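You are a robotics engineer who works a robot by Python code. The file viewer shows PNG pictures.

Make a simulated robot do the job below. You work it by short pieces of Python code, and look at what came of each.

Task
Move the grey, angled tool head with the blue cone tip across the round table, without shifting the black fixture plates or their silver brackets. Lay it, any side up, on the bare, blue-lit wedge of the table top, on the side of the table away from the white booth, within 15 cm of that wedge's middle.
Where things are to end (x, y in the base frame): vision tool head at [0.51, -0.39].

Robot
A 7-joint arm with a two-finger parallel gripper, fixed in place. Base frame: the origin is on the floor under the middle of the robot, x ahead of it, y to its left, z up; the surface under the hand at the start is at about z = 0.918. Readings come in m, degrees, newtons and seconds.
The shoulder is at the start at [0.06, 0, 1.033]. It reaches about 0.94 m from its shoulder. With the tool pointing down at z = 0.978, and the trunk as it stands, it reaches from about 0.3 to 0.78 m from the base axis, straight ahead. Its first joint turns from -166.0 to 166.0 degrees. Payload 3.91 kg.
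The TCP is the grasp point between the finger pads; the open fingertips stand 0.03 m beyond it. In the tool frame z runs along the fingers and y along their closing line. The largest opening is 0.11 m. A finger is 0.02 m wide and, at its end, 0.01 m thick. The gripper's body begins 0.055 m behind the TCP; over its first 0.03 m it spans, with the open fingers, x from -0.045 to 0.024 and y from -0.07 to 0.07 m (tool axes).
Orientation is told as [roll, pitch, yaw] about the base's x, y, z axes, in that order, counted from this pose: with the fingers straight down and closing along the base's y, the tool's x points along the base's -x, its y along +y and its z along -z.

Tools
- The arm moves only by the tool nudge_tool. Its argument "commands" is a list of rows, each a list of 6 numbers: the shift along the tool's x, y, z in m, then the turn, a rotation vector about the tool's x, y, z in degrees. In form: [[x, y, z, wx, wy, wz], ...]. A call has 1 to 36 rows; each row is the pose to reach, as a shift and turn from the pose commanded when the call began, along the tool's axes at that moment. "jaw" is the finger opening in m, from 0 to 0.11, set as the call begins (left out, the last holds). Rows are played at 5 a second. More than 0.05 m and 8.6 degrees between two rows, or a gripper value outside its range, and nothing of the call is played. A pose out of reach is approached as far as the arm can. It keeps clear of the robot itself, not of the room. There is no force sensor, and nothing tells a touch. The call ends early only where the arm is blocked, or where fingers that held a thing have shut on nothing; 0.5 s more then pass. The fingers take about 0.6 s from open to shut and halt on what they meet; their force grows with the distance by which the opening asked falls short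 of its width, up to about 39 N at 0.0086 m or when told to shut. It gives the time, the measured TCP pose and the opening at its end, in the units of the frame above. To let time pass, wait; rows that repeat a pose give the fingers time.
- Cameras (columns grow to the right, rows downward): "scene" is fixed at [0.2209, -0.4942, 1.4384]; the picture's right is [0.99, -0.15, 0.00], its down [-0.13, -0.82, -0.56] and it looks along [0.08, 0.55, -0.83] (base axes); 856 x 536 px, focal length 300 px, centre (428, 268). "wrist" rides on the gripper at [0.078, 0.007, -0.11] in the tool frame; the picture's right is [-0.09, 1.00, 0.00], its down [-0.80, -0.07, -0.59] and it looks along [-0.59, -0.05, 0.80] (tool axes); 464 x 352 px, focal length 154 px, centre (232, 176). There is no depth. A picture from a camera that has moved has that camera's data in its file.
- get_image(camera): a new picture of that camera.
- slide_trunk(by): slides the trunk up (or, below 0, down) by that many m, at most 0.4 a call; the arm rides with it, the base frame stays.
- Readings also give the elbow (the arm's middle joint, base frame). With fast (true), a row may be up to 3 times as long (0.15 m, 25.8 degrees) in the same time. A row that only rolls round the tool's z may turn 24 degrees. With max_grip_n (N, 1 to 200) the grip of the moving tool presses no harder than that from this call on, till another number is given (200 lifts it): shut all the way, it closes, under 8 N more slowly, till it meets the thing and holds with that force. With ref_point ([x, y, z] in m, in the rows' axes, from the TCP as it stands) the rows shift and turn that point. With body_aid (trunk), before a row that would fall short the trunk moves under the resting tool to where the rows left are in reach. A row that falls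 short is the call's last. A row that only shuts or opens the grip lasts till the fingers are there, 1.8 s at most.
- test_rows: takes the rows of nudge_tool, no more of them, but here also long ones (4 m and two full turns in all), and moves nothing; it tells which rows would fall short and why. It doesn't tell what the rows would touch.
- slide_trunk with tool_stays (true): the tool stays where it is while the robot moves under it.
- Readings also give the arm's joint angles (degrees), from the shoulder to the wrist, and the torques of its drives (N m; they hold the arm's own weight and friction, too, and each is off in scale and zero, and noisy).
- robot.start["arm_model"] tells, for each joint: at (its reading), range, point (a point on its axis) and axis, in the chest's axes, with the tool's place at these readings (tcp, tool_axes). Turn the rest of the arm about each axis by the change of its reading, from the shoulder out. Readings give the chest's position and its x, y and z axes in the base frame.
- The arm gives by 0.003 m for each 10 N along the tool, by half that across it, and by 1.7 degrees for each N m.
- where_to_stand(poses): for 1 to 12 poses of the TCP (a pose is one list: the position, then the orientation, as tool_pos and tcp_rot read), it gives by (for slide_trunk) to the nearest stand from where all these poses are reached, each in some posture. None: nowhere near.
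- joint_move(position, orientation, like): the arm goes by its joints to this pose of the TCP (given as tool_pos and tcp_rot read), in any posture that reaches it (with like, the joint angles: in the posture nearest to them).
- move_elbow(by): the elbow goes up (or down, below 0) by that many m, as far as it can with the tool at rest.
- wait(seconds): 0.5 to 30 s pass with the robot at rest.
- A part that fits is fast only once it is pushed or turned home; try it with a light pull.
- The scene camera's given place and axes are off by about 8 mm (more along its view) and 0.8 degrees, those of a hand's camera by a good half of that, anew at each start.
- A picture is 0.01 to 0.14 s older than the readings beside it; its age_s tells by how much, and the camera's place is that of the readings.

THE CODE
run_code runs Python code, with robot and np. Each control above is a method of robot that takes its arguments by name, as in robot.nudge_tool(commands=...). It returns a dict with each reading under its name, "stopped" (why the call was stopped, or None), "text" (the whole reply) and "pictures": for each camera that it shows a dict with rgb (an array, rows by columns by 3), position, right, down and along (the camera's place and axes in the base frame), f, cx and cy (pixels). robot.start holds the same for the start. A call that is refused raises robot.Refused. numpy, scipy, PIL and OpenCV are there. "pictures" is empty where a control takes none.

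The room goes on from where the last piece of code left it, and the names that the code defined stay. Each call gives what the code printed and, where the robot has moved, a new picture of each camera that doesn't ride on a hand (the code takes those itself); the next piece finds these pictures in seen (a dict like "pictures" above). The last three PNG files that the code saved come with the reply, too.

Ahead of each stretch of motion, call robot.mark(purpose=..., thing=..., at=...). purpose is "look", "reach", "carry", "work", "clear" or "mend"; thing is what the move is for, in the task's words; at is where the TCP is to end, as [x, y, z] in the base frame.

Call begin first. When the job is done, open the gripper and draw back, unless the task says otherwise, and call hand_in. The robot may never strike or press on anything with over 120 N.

Request:
begin()

```text
The code runs in /workdir/runs/start0.
t: 0.0
tool_pos: [0.4785, 0.0784, 1.1432]
tcp_rot: [0.0, 0.1, 0.1]
finger_gap: 0.1098
joint angles: [-4.7, 6.3, 6.5, 99.4, -0.7, 74.4, 11.4]
joint torques: [-1.49, -8.11, -0.22, -6.93, -0.11, 0.03, 0.11]
elbow: [0.1363, 0.0121, 1.4046]
trunk travel left (down, up): [-0.478, 0.132]
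chest position: [-0.0009, 0.0002, 1.0332]
chest axes: [[1.0, -0.0002, 0.0], [0.0002, 1.0, -0.0001], [0.0, 0.0001, 1.0]]
at 0 s; pictures: scene
```

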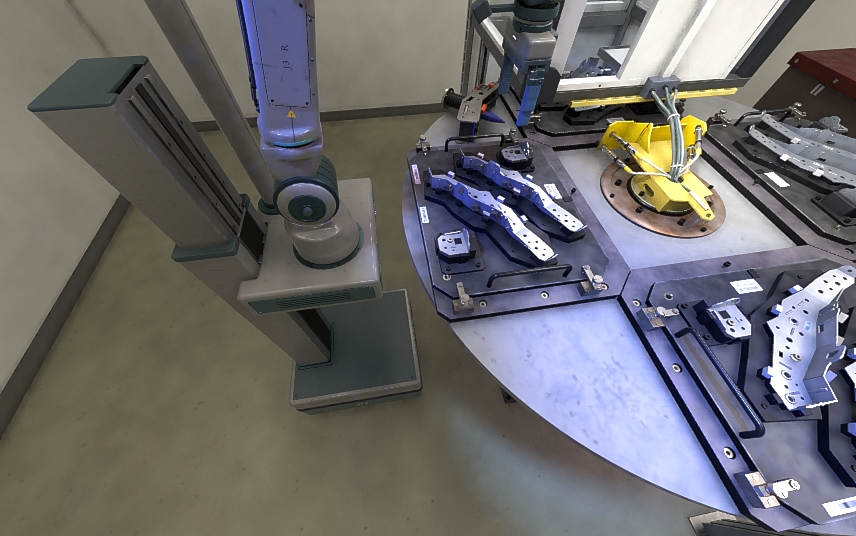

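```python
from PIL import Image
print(robot.start.keys())
print(robot.start['arm_model'])
s=robot.get_image(camera='scene')['pictures']['scene']
w=robot.get_image(camera='wrist')['pictures']['wrist']
for p in (s,w): print({k:v for k,v in p.items() if k!='rgb'})
Image.fromarray(s['rgb']).crop((410,50,570,180)).resize((1280,1040),Image.BICUBIC).save('a.png')
Image.fromarray(w['rgb']).resize((1392,1056),Image.BICUBIC).save('b.png')
s0=s;w0=w
```

```text
dict_keys(['stopped', 'text', 't', 'tool_pos', 'tcp_rot', 'finger_gap', 'joint angles', 'joint torques', 'elbow', 'trunk travel left (down, up)', 'chest position', 'chest axes', 'pictures', 'arm_model'])
{'at': [-4.73, 6.25, 6.52, 99.35, -0.73, 74.43, 11.42], 'range': [[-164.0, 164.0], [-84.0, 118.0], [-147.0, 147.0], [2.0, 147.0], [-164.0, 164.0], [-115.0, 115.0], [-172.0, 172.0]], 'point': [[0.06, -0.0001, -0.1599], [0.06, -0.0001, 0.0001], [0.0723, 0.0009, 0.1134], [0.1381, 0.0106, 0.3737], [0.2539, 0.0335, 0.3801], [0.4786, 0.0789, 0.3162], [0.4786, 0.0789, 0.2462]], 'axis': [[0.0, 0.0001, -1.0], [-0.0824, 0.9966, 0.0001], [0.1085, 0.0089, 0.9941], [-0.1944, 0.9808, 0.0125], [0.9443, 0.1906, -0.2683], [-0.1978, 0.9802, 0.0001], [0.0001, 0.0002, -1.0]], 'slides': [False, False, False, False, False, False, False], 'tcp': [0.4786, 0.0789, 0.1112], 'tool_axes': [[-1.0, 0.0003, -0.0001], [0.0003, 1.0, 0.0002], [0.0001, 0.0002, -1.0]]}
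{'position': array([ 0.2209, -0.4942,  1.4384]), 'right': array([ 0.9885, -0.1512,  0.    ]), 'down': array([-0.1252, -0.8182, -0.5611]), 'along': array([ 0.0848,  0.5546, -0.8278]), 'f': 299.9, 'cx': 428.0, 'cy': 268.0, 'age_s': 0.109}
{'position': array([0.4026, 0.086 , 1.2534]), 'right': array([0.0891, 0.996 , 0.0014]), 'down': array([ 0.8018, -0.0725,  0.5932]), 'along': array([ 0.5909, -0.0518, -0.805 ]), 'f': 153.9, 'cx': 232.0, 'cy': 176.0, 'age_s': 0.116}
at 0 s; pictures: a.png, b.png
```

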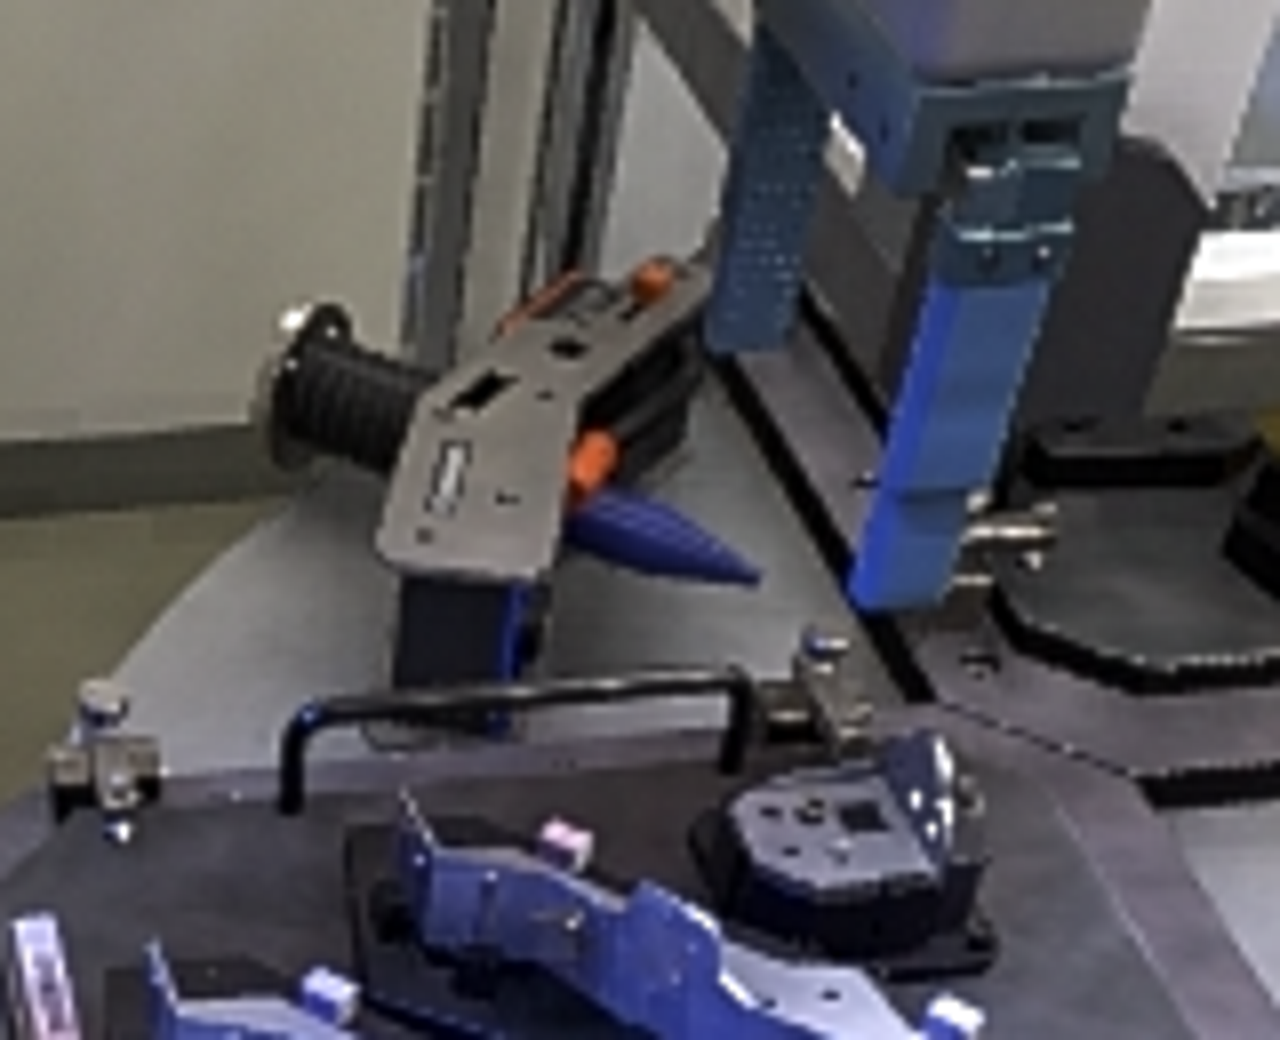

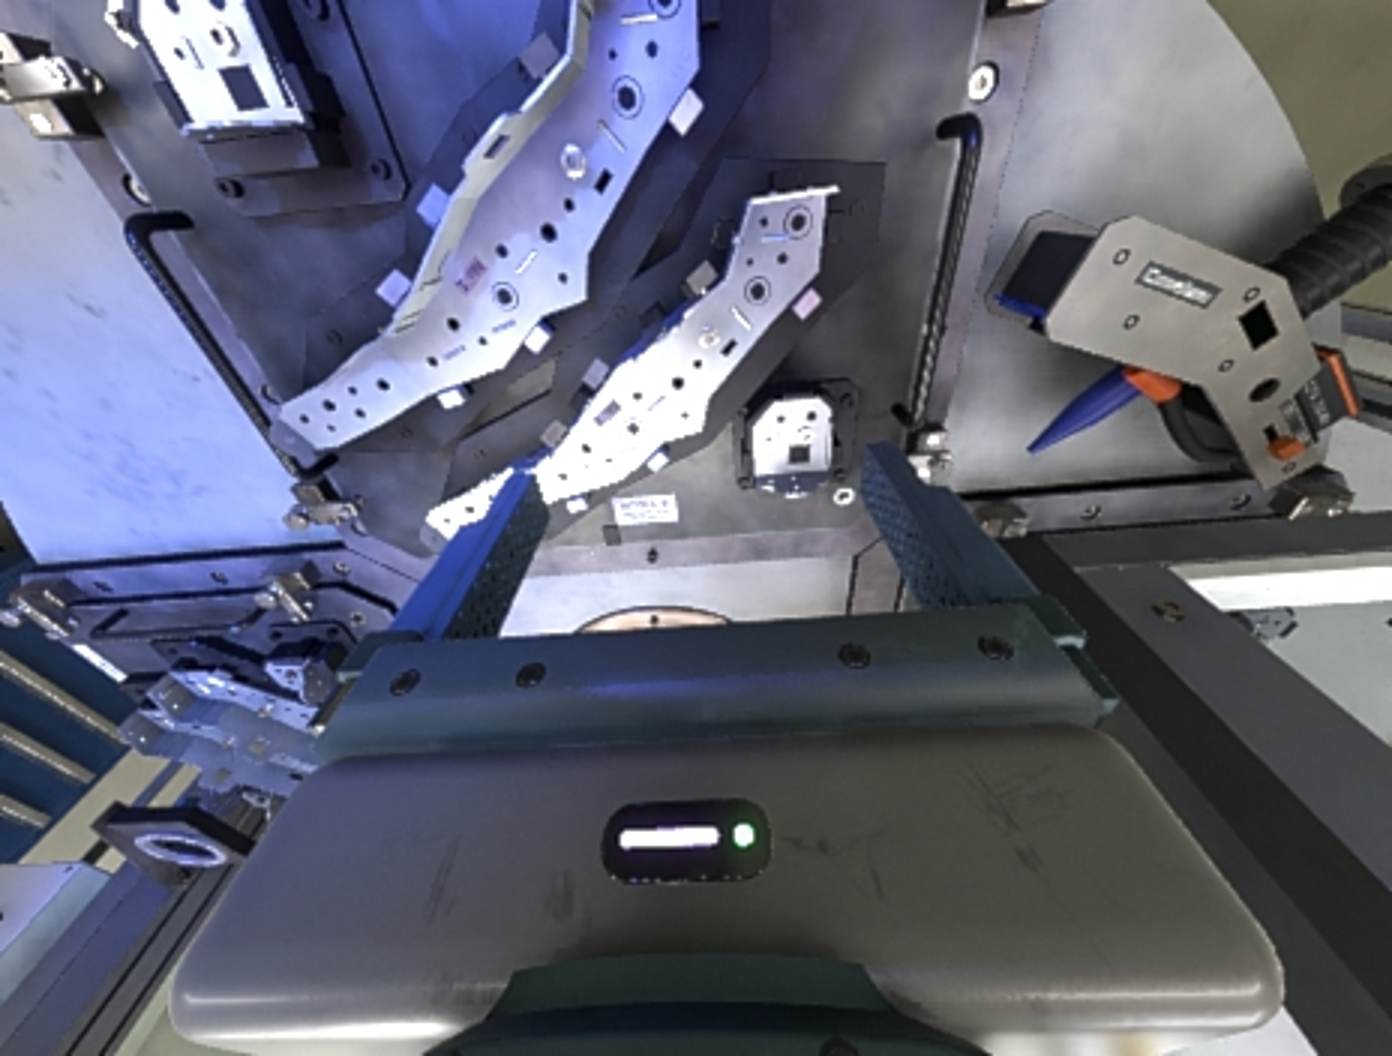

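```python
from PIL import ImageDraw
def zoom(p,box,k,name,step=10):
    im=Image.fromarray(p['rgb']).crop(box).resize(((box[2]-box[0])*k,(box[3]-box[1])*k),Image.BICUBIC)
    d=ImageDraw.Draw(im)
    for u in range((box[0]//step+1)*step,box[2],step):
        x=(u-box[0])*k; d.line([(x,0),(x,10)],fill='red'); d.text((x+2,10),str(u),fill='red')
    for v in range((box[1]//step+1)*step,box[3],step):
        y=(v-box[1])*k; d.line([(0,y),(10,y)],fill='red'); d.text((12,y-4),str(v),fill='red')
    im.save(name)
def avg(cam,n=6):
    ps=[robot.get_image(camera=cam)['pictures'][cam] for i in range(n)]
    p=dict(ps[0]); p['rgb']=np.mean([q['rgb'].astype(float) for q in ps],0).round().astype(np.uint8); return p
s0=avg('scene'); w0=avg('wrist')
zoom(s0,(430,70,530,160),12,'a.png')
zoom(w0,(320,40,464,180),9,'b.png')
zoom(s0,(390,0,856,536),2,'c.png',50)
```

```text
at 0 s; pictures: a.png, b.png, c.png
```

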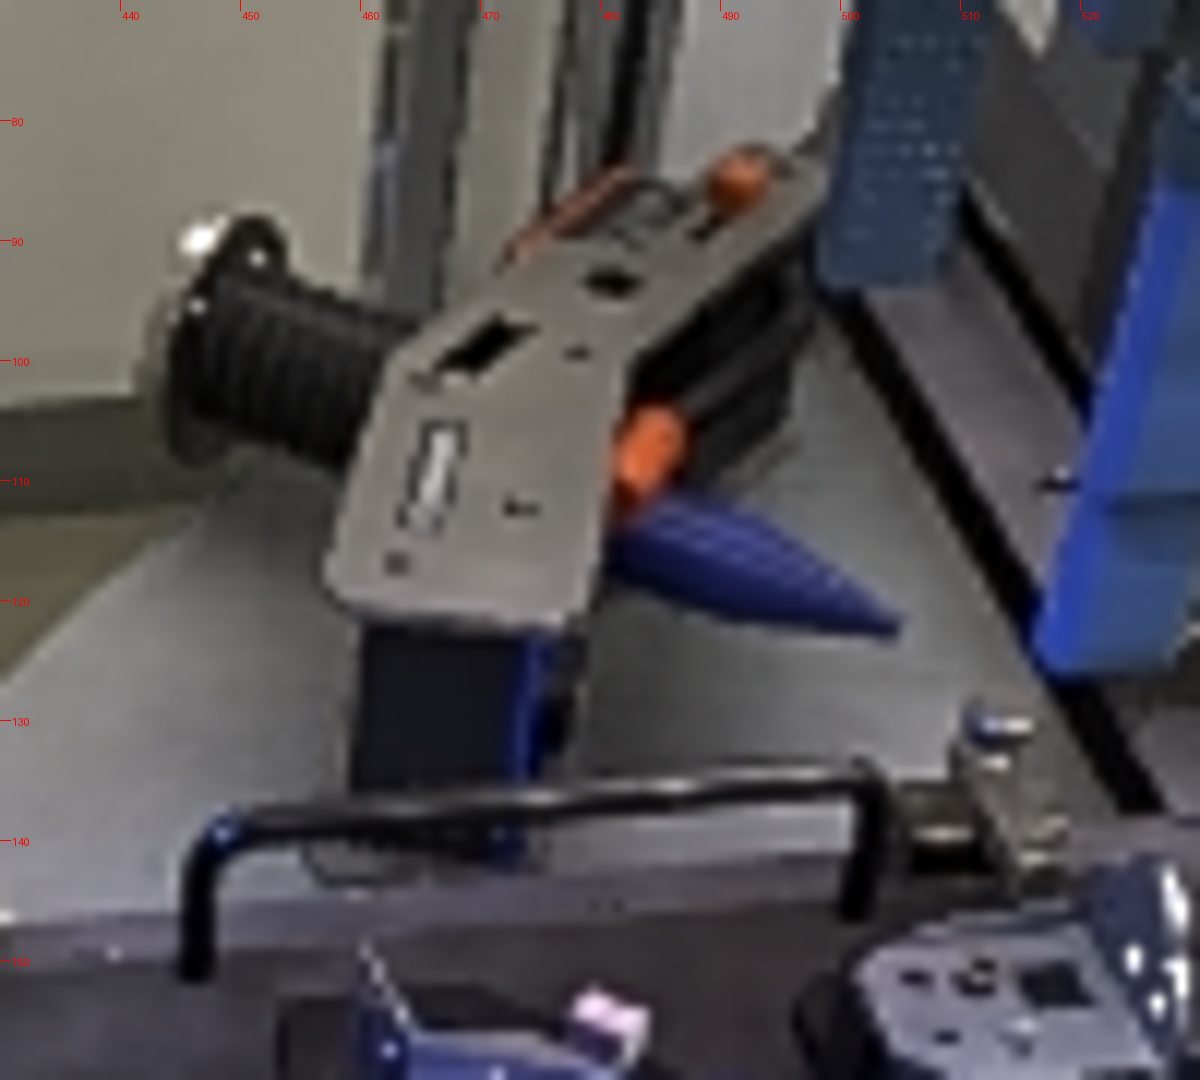

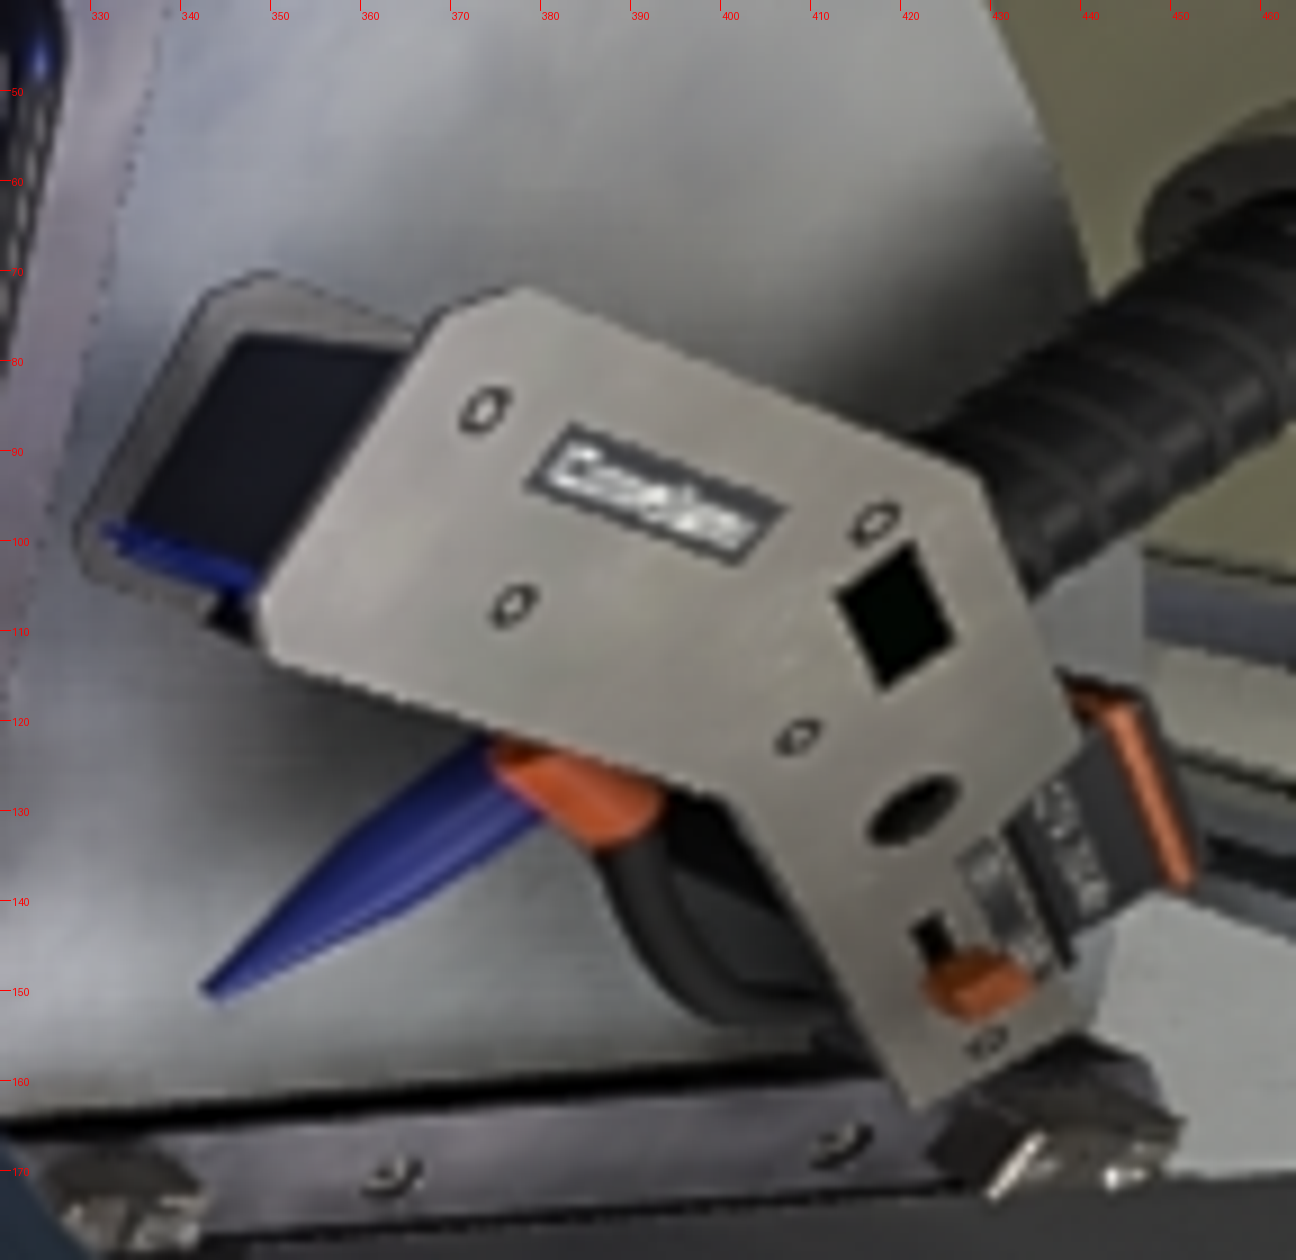

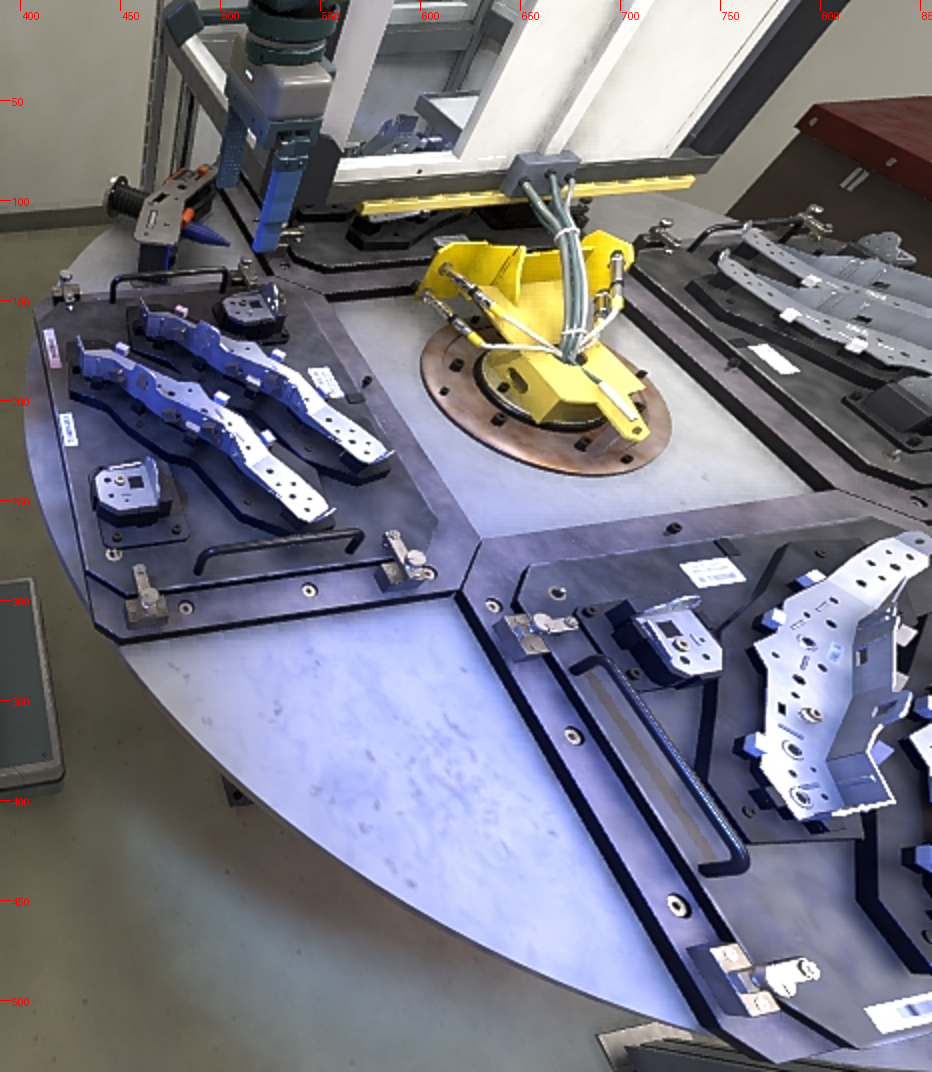

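```python
np.set_printoptions(precision=4,suppress=True,linewidth=150)
def ray(p,uv):
    d=p['along']+p['right']*(uv[0]-p['cx'])/p['f']+p['down']*(uv[1]-p['cy'])/p['f']
    return np.array(p['position']),d/np.linalg.norm(d)
def tri(*obs):
    A=np.zeros((3,3));b=np.zeros(3);rs=[ray(p,uv) for p,uv in obs]
    for o,d in rs:
        M=np.eye(3)-np.outer(d,d);A+=M;b+=M@o
    X=np.linalg.solve(A,b)
    return X,[round(float(np.linalg.norm(np.cross(X-o,d))),4) for o,d in rs]
def onz(p,uv,z):
    o,d=ray(p,uv);return o+d*(z-o[2])/d[2]
def proj(p,X):
    v=np.array(X)-p['position'];z=v@p['along']
    return np.array([p['cx']+p['f']*(v@p['right'])/z,p['cy']+p['f']*(v@p['down'])/z])
S=lambda x,y:(430+x/12,70+y/12)
W=lambda x,y:(320+x/9,40+y/9)
pairs={'screw1':(S(398,563),W(485,410)),'screw2':(S(520,508),W(514,606)),'screw3':(S(427,381),W(875,524)),'screw4':(S(578,353),W(797,736)),
'sq':(S(487,345),W(895,615)),'round':(S(612,281),W(914,810)),'knob':(S(740,180),W(980,988)),'tip':(S(900,630),W(207,993)),'label':(S(433,478),W(657,495)),
'botcorner':(S(305,865),W(240,280)),'inner':(S(630,358),W(725,800)),'outer':(S(390,355),W(978,474))}
for k,(a,b) in pairs.items(): print(k,*tri((s0,a),(w0,b)))
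zoom(s0,(400,130,640,330),6,'a.png',20)
zoom(w0,(0,0,340,200),4,'b.png',20)
```

```text
screw1 [0.4469 0.3041 0.9789] [0.004, 0.004]
screw2 [0.4801 0.3221 0.9801] [0.0037, 0.0037]
screw3 [0.4712 0.3805 0.9805] [0.0042, 0.0042]
screw4 [0.5089 0.3843 0.9833] [0.0032, 0.0032]
sq [0.4872 0.3892 0.984 ] [0.0034, 0.0034]
round [0.5246 0.4122 0.9862] [0.0035, 0.0035]
knob [0.5602 0.4337 0.9982] [0.0024, 0.0024]
tip [0.5781 0.3173 0.9452] [0.0022, 0.0022]
label [0.4637 0.3411 0.978 ] [0.0039, 0.0039]
botcorner [0.4304 0.3016 0.9041] [0.0045, 0.0045]
inner [0.5187 0.3727 0.9874] [0.0034, 0.0034]
outer [0.4647 0.3941 0.9802] [0.0041, 0.0041]
at 0 s; pictures: a.png, b.png
```

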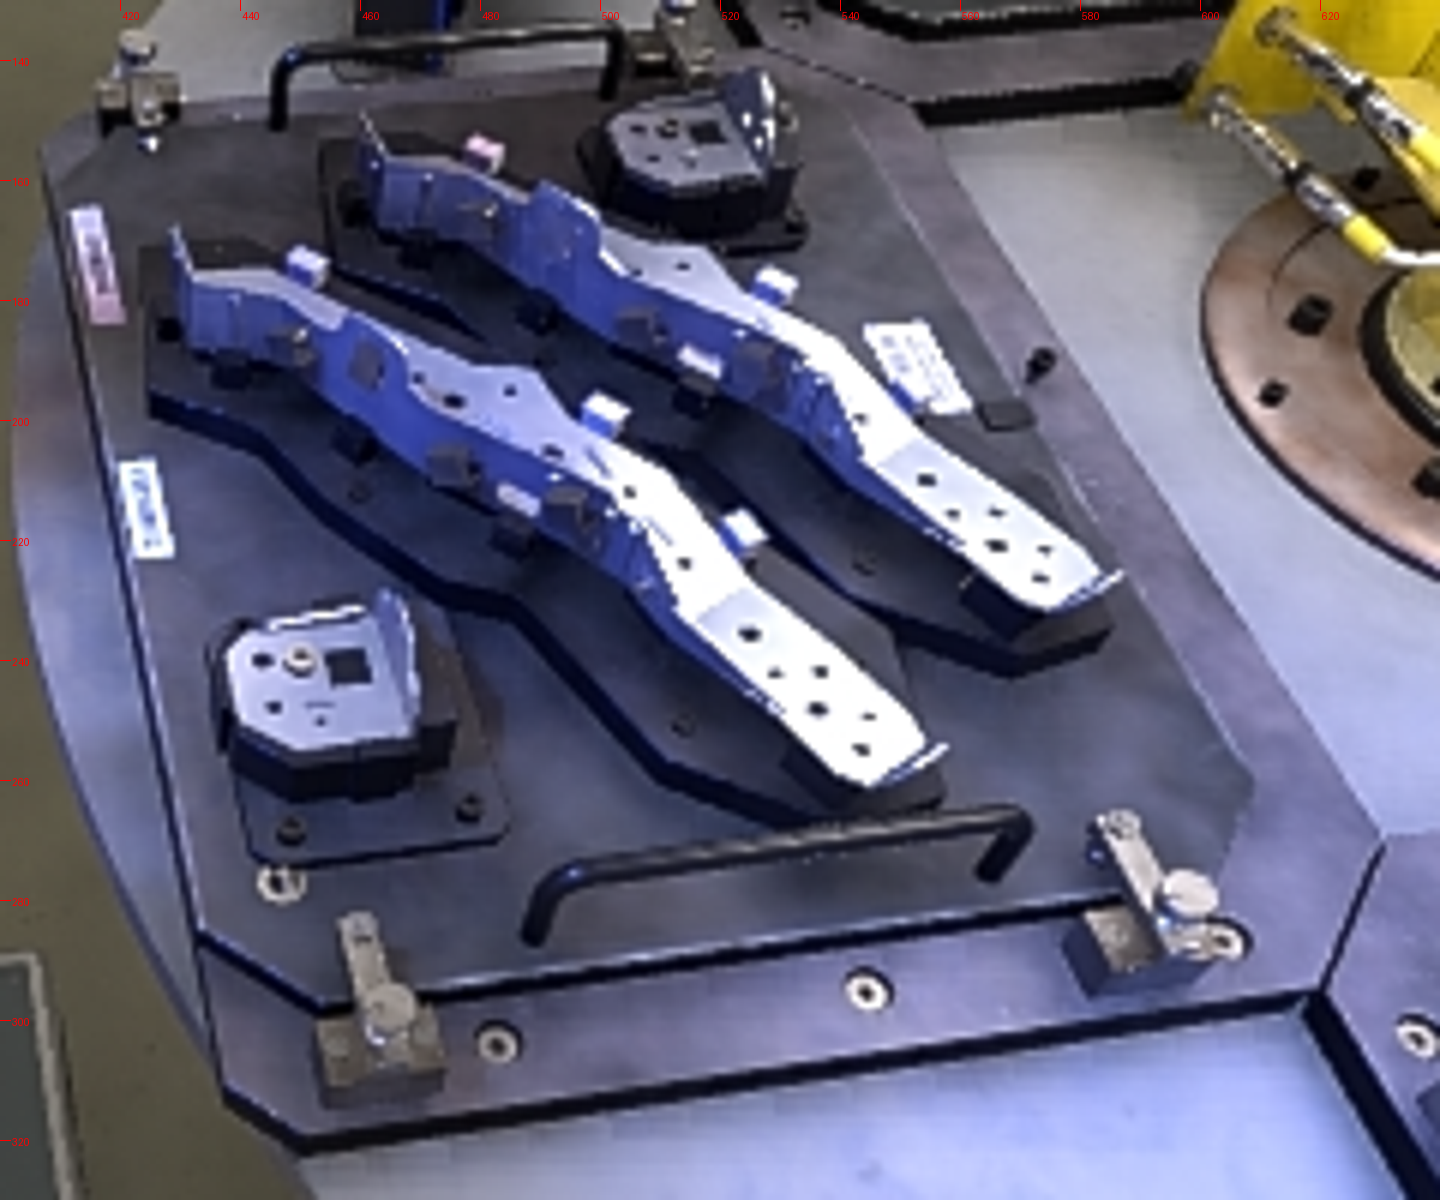

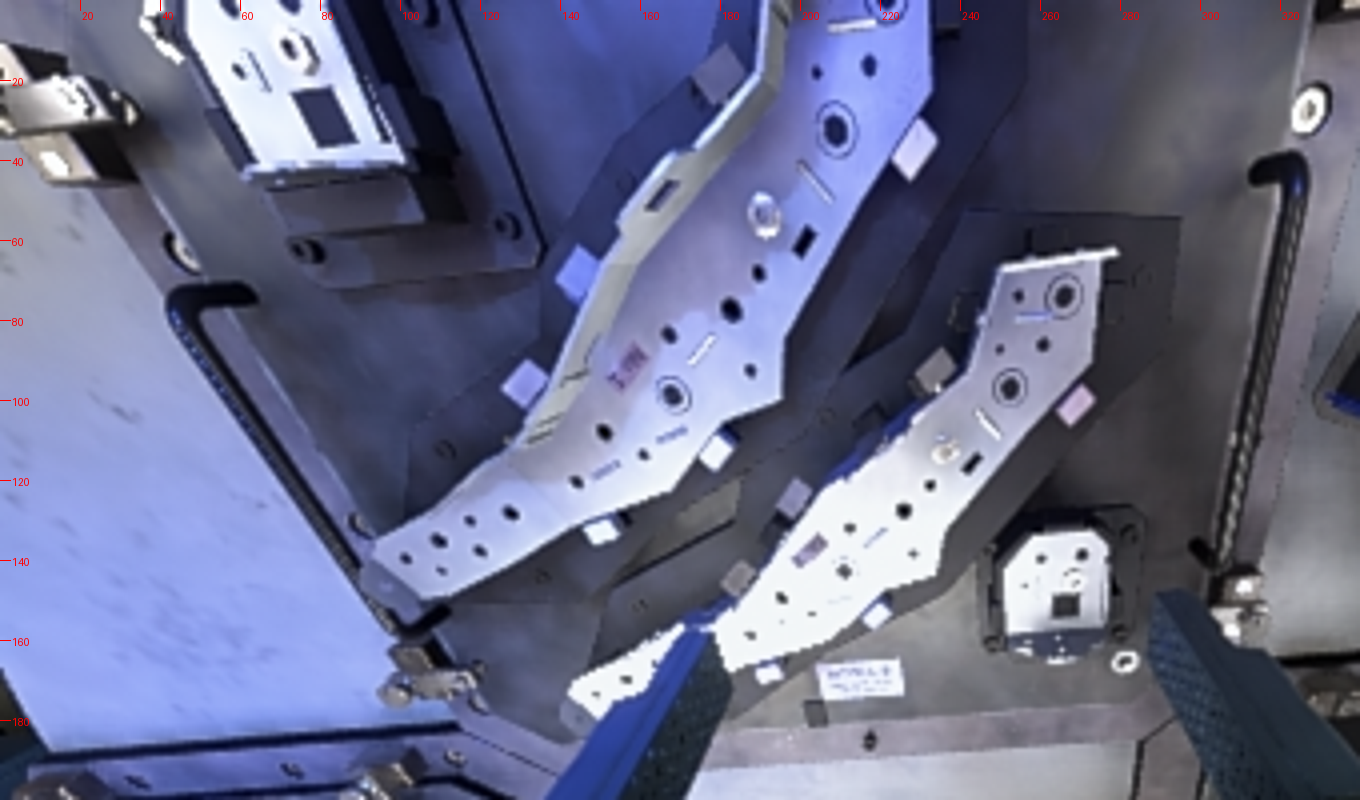

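```python
S2=lambda x,y:(400+x/6,130+y/6)
W2=lambda x,y:(x/4,y/4)
pairs2={'sqA':(S2(348,665),W2(325,117)),'sqB':(S2(708,132),W2(1066,605)),'boltA':(S2(290,830),W2(305,251)),'boltB':(S2(469,808),W2(507,226)),
'hole1':(S2(750,634),W2(511,513)),'hole2':(S2(818,708),W2(439,540)),'hole3':(S2(862,749),W2(405,559)),'pink':(S2(484,147),W2(1076,405)),'pink2':(S2(307,260),W2(914,149)),
'wedge':(S2(1305,1012),W2(452,722)),'pin':(S2(1043,358),W2(870,742)),'lab':(S2(917,368),W2(860,679)),'patch':(S2(1004,415),W2(816,712)),'handlefoot':(S2(533,938),W2(250,294)),'handlefoot2':(S2(279,125),W2(1255,175))}
for k,(a,b) in pairs2.items(): print(k,*tri((s0,a),(w0,b)))
import cv2
def ortho(p,z,xr,yr,res=0.0005,name=None,grid=0.05):
    xs=np.arange(xr[0],xr[1],res);ys=np.arange(yr[1],yr[0],-res)
    X,Y=np.meshgrid(xs,ys);V=np.stack([X,Y,np.full_like(X,z)],-1)-p['position']
    zz=V@p['along'];u=p['cx']+p['f']*(V@p['right'])/zz-.5;v=p['cy']+p['f']*(V@p['down'])/zz-.5
    u[zz<=0]=-10
    im=Image.fromarray(cv2.remap(p['rgb'],u.astype('f4'),v.astype('f4'),cv2.INTER_CUBIC))
    d=ImageDraw.Draw(im)
    for x in np.arange(np.ceil(xr[0]/grid)*grid,xr[1],grid):
        d.text(((x-xr[0])/res+2,2),'%.2f'%x,fill='red')
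        for y in np.arange(np.ceil(yr[0]/grid)*grid,yr[1],grid):
            a,b=(x-xr[0])/res,(yr[1]-y)/res
            d.line([(a-4,b),(a+4,b)],fill='red');d.line([(a,b-4),(a,b+4)],fill='red')
    for y in np.arange(np.ceil(yr[0]/grid)*grid,yr[1],grid): d.text((2,(yr[1]-y)/res),'%.2f'%y,fill='red')
    if name: im.save(name)
    return im
ortho(s0,0.895,(0.2,0.8),(-0.7,-0.1),0.0006,'a.png')
ortho(w0,0.98,(0.33,0.68),(0.22,0.55),0.00035,'b.png')
ortho(w0,0.94,(0.33,0.68),(0.22,0.55),0.00035,'c.png')
```

```text
sqA [ 0.3439 -0.1176  0.9605] [0.0031, 0.0031]
sqB [0.5547 0.1444 0.9665] [0.0014, 0.0014]
boltA [ 0.3468 -0.1664  0.9323] [0.0334, 0.0334]
boltB [ 0.3843 -0.121   0.8726] [0.0101, 0.0101]
hole1 [ 0.4844 -0.1227  0.9587] [0.002, 0.002]
hole2 [ 0.4931 -0.1608  0.9636] [0.0016, 0.0016]
hole3 [ 0.5001 -0.1809  0.9659] [0.0016, 0.0016]
pink [0.4575 0.1447 0.9689] [0.0032, 0.0032]
pink2 [0.3701 0.0853 0.9664] [0.004, 0.004]
wedge [ 0.6374 -0.2704  0.9114] [0.0014, 0.0014]
pin [0.6667 0.0232 0.9314] [0.0005, 0.0005]
lab [0.6133 0.0247 0.9323] [0.0014, 0.0014]
patch [ 0.6363 -0.0077  0.933 ] [0.001, 0.001]
handlefoot [ 0.3887 -0.2128  0.9259] [0.0027, 0.0027]
handlefoot2 [0.386  0.2186 0.935 ] [0.0046, 0.0046]
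at 0 s; pictures: a.png, b.png, c.png
```

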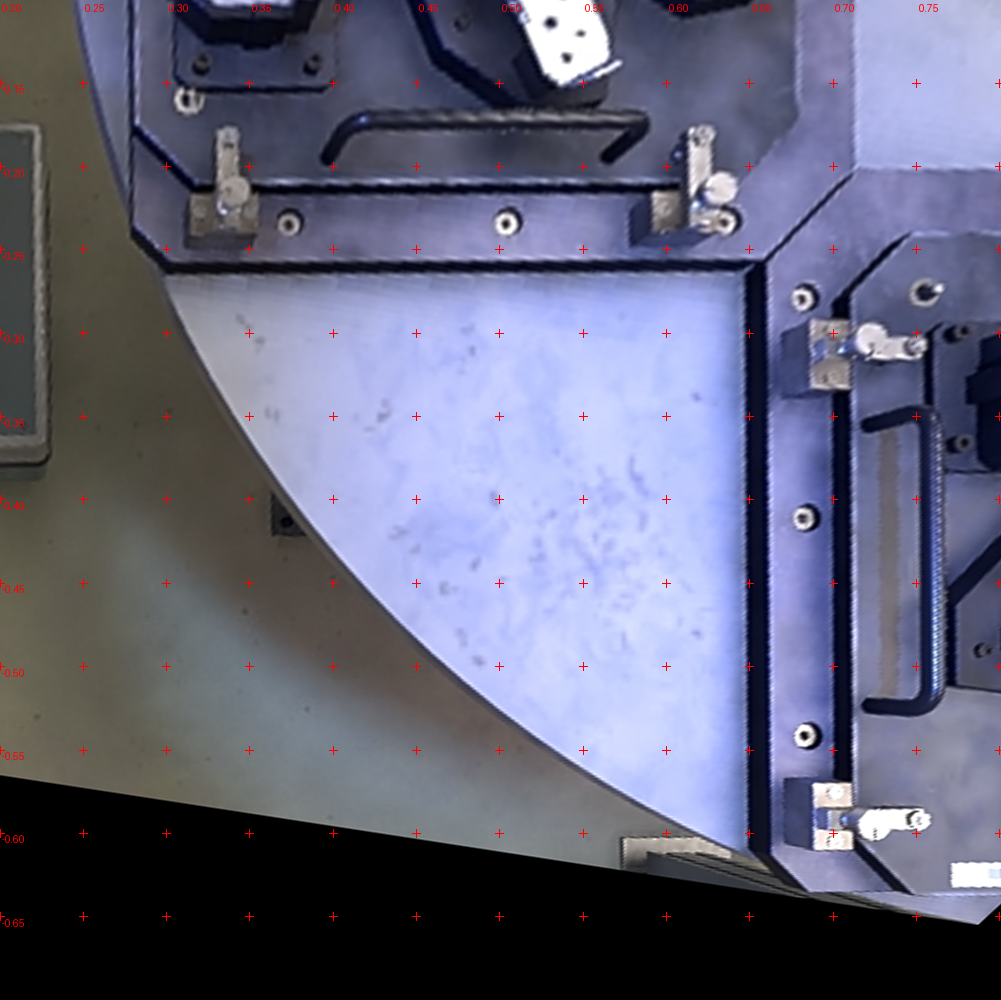

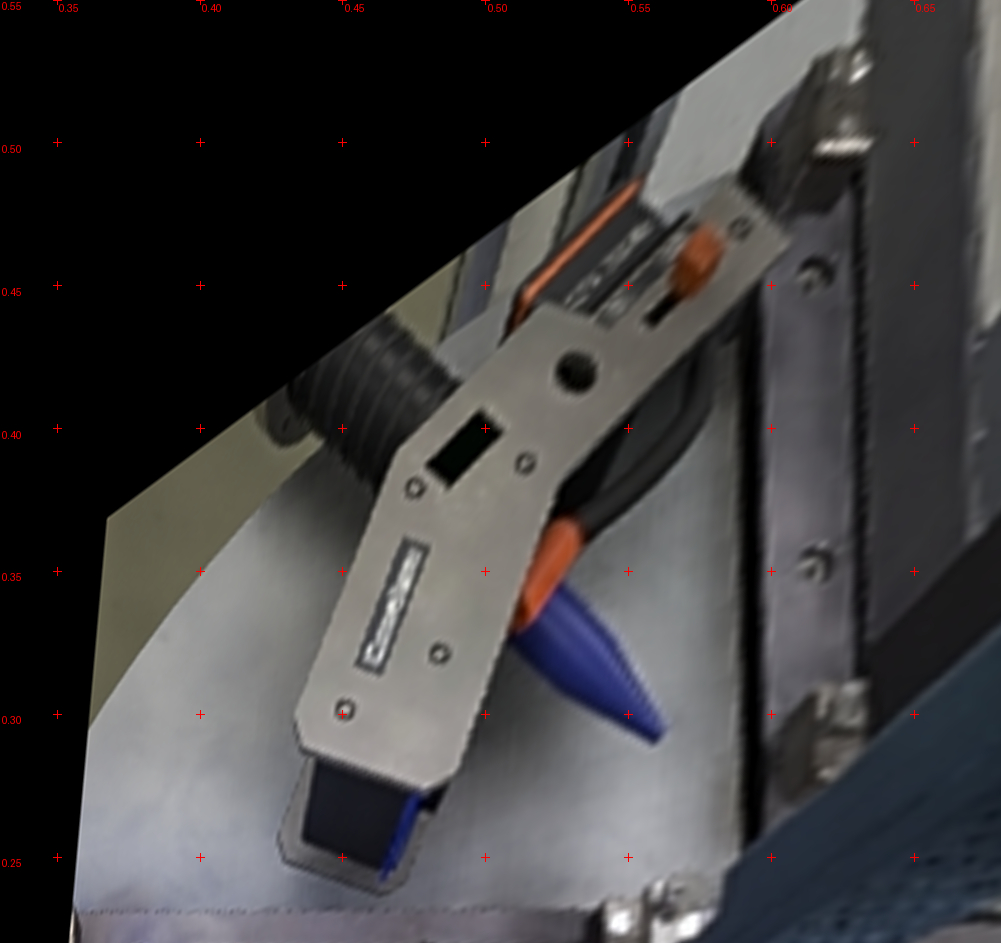

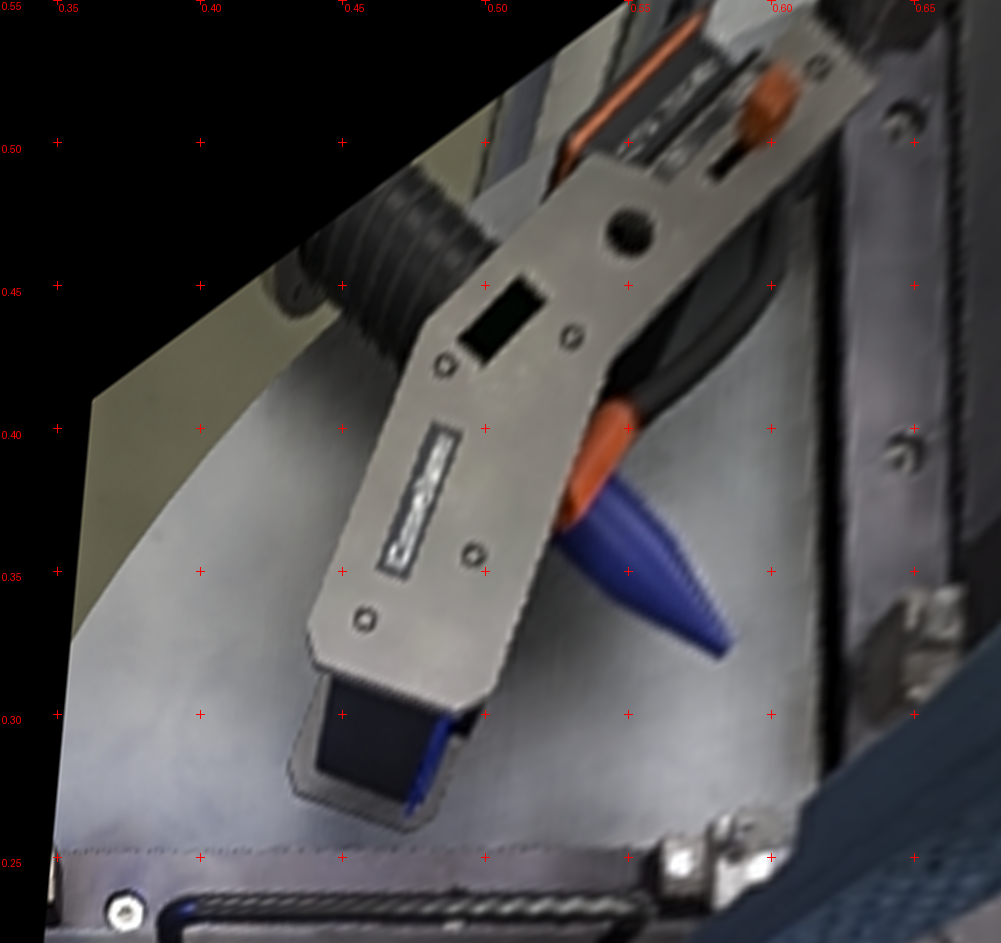

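```python
def zoomg(p,box,k,name,step=10,g=0.65):
    q=dict(p);q['rgb']=(255*(p['rgb']/255.)**g).astype(np.uint8);zoom(q,box,k,name,step)
zoomg(s0,(440,0,620,160),8,'a.png')
zoomg(w0,(280,140,464,352),6,'b.png')
```

```text
at 0 s; pictures: a.png, b.png
```

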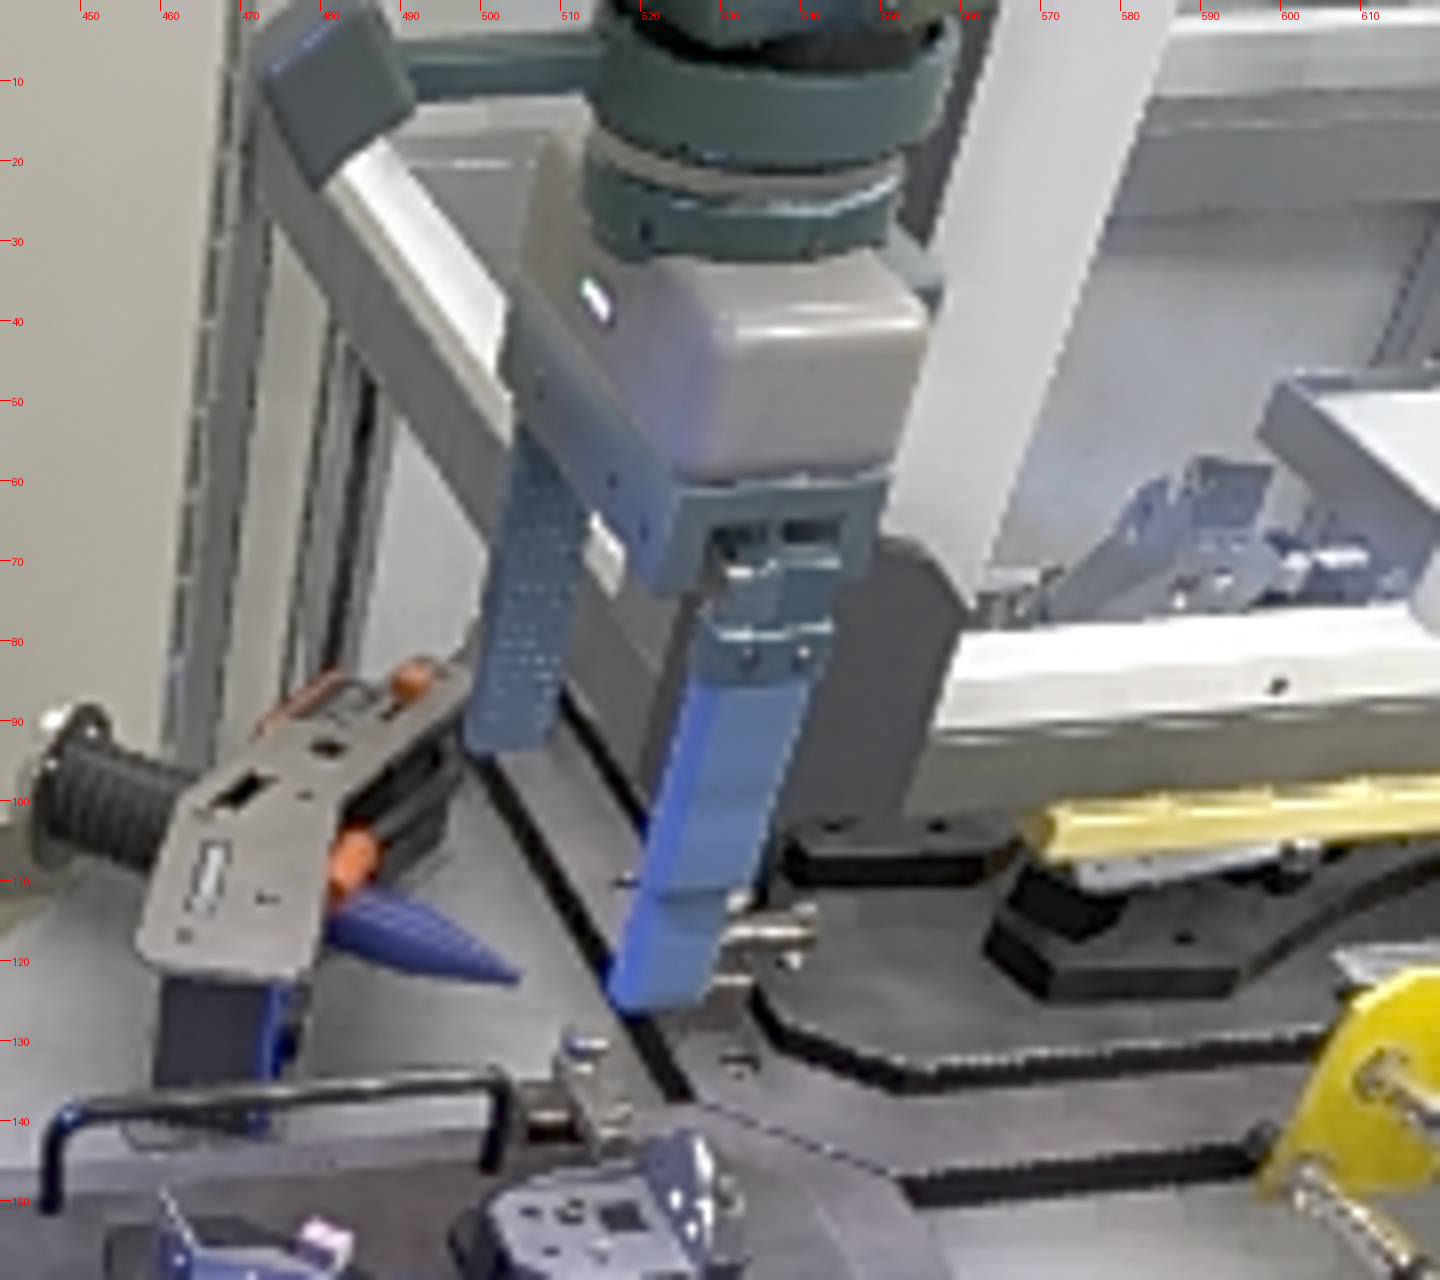

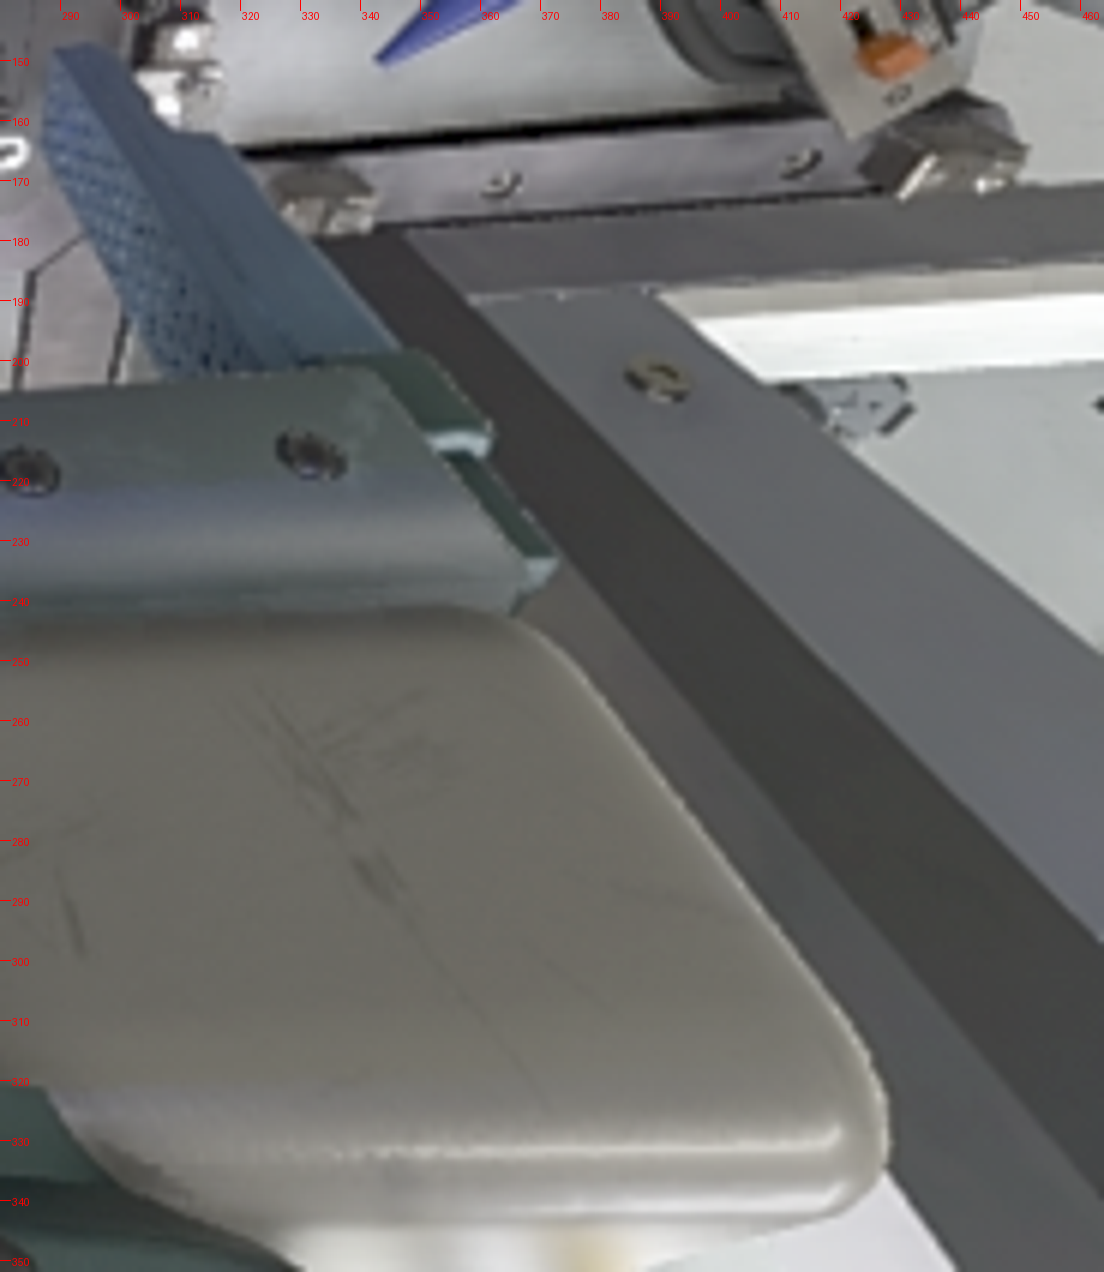

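```python
S3=lambda x,y:(440+x/8,y/8)
W3=lambda x,y:(280+x/6,140+y/6)
print('bolt',tri((s0,S3(605,555)),(w0,W3(658,380))))
def plane(p,a,b):
    o,d1=ray(p,a);_,d2=ray(p,b);n=np.cross(d1,d2);n/=np.linalg.norm(n);return n,n@o
def line_at_y(pl1,pl2,y):
    return np.linalg.solve(np.array([pl1[0],pl2[0],[0,1,0]]),[pl1[1],pl2[1],y])
p1=plane(w0,W3(405,226),W3(1104,183));p2=plane(s0,S3(275,215),S3(490,535));p3=plane(s0,S3(275,215),S3(645,790))
for y in (.3,.4,.5,.7): print(line_at_y(p1,p2,y),line_at_y(p1,p3,y))
p1=plane(w0,W3(475,295),W3(1104,263));p2=plane(s0,S3(322,188),S3(508,445))
for y in (.3,.4,.5,.7): print('top',line_at_y(p1,p2,y))
print('screw',tri((s0,S3(625,882)),(w0,W3(500,183))))
for z in (1.0,1.02,1.04): print(z,onz(w0,W3(405,226),z),onz(w0,W3(318,238),z),onz(s0,S3(645,820),z),onz(s0,S3(900,815),z))
```

```text
bolt (array([0.5546, 0.2662, 1.1151]), [0.0074, 0.0074])
[0.5554 0.3    1.0713] [0.5946 0.3    1.0238]
[0.5738 0.4    1.0502] [0.6095 0.4    1.0071]
[0.5923 0.5    1.0292] [0.6243 0.5    0.9904]
[0.6292 0.7    0.9871] [0.654  0.7    0.9571]
top [0.5414 0.3    1.1124]
top [0.5936 0.4    1.0598]
top [0.6458 0.5    1.0071]
top [0.7502 0.7    0.9019]
screw (array([0.645 , 0.3923, 0.9369]), [0.002, 0.002])
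1.0 [0.6144 0.3068 1.    ] [0.617  0.2785 1.    ] [0.6094 0.3175 1.    ] [0.6996 0.3072 1.    ]
1.02 [0.5976 0.2894 1.02  ] [0.6001 0.2633 1.02  ] [0.5917 0.2805 1.02  ] [0.6778 0.2706 1.02  ]
1.04 [0.5809 0.2719 1.04  ] [0.5832 0.2481 1.04  ] [0.574  0.2435 1.04  ] [0.6559 0.2341 1.04  ]
at 0 s; pictures: none, as the robot has not moved
```

```python
zoomg(s0,(436,76,512,148),16,'a.png',10,0.55)
zoomg(w0,(360,44,464,170),10,'b.png',10,0.55)
print('conn end',tri((s0,S(668,428)),(w0,W(630,822))))
print('orange top corner',tri((s0,S(507,257)),(w0,W(1115,700))),tri((s0,S(625,170)),(w0,W(1187,885))))
# fingertips in scene
print(proj(s0,[0.4785,0.0784-0.06,1.1132]),S3(660,1008),proj(s0,[0.4785,0.0784+0.055,1.1132]),S3(508,750))
print(proj(w0,[0.4685,0.0784-0.055,1.1132]),proj(w0,[0.4685,0.0784+0.055,1.1132]),proj(w0,[0.4885,0.0784+0.055,1.1132]))
```

```text
conn end (array([0.5318, 0.3769, 0.9672]), [0.0026, 0.0026])
orange top corner (array([0.511 , 0.4569, 0.9713]), [0.0044, 0.0044]) (array([0.5525, 0.4966, 0.9729]), [0.0042, 0.0042])
[520.3327 127.6805] (522.5, 126.0) [502.9593  97.5308] (503.5, 93.75)
[175.744  150.4008] [286.4985 141.2059] [284.2038 159.0705]
at 0 s; pictures: a.png, b.png
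```

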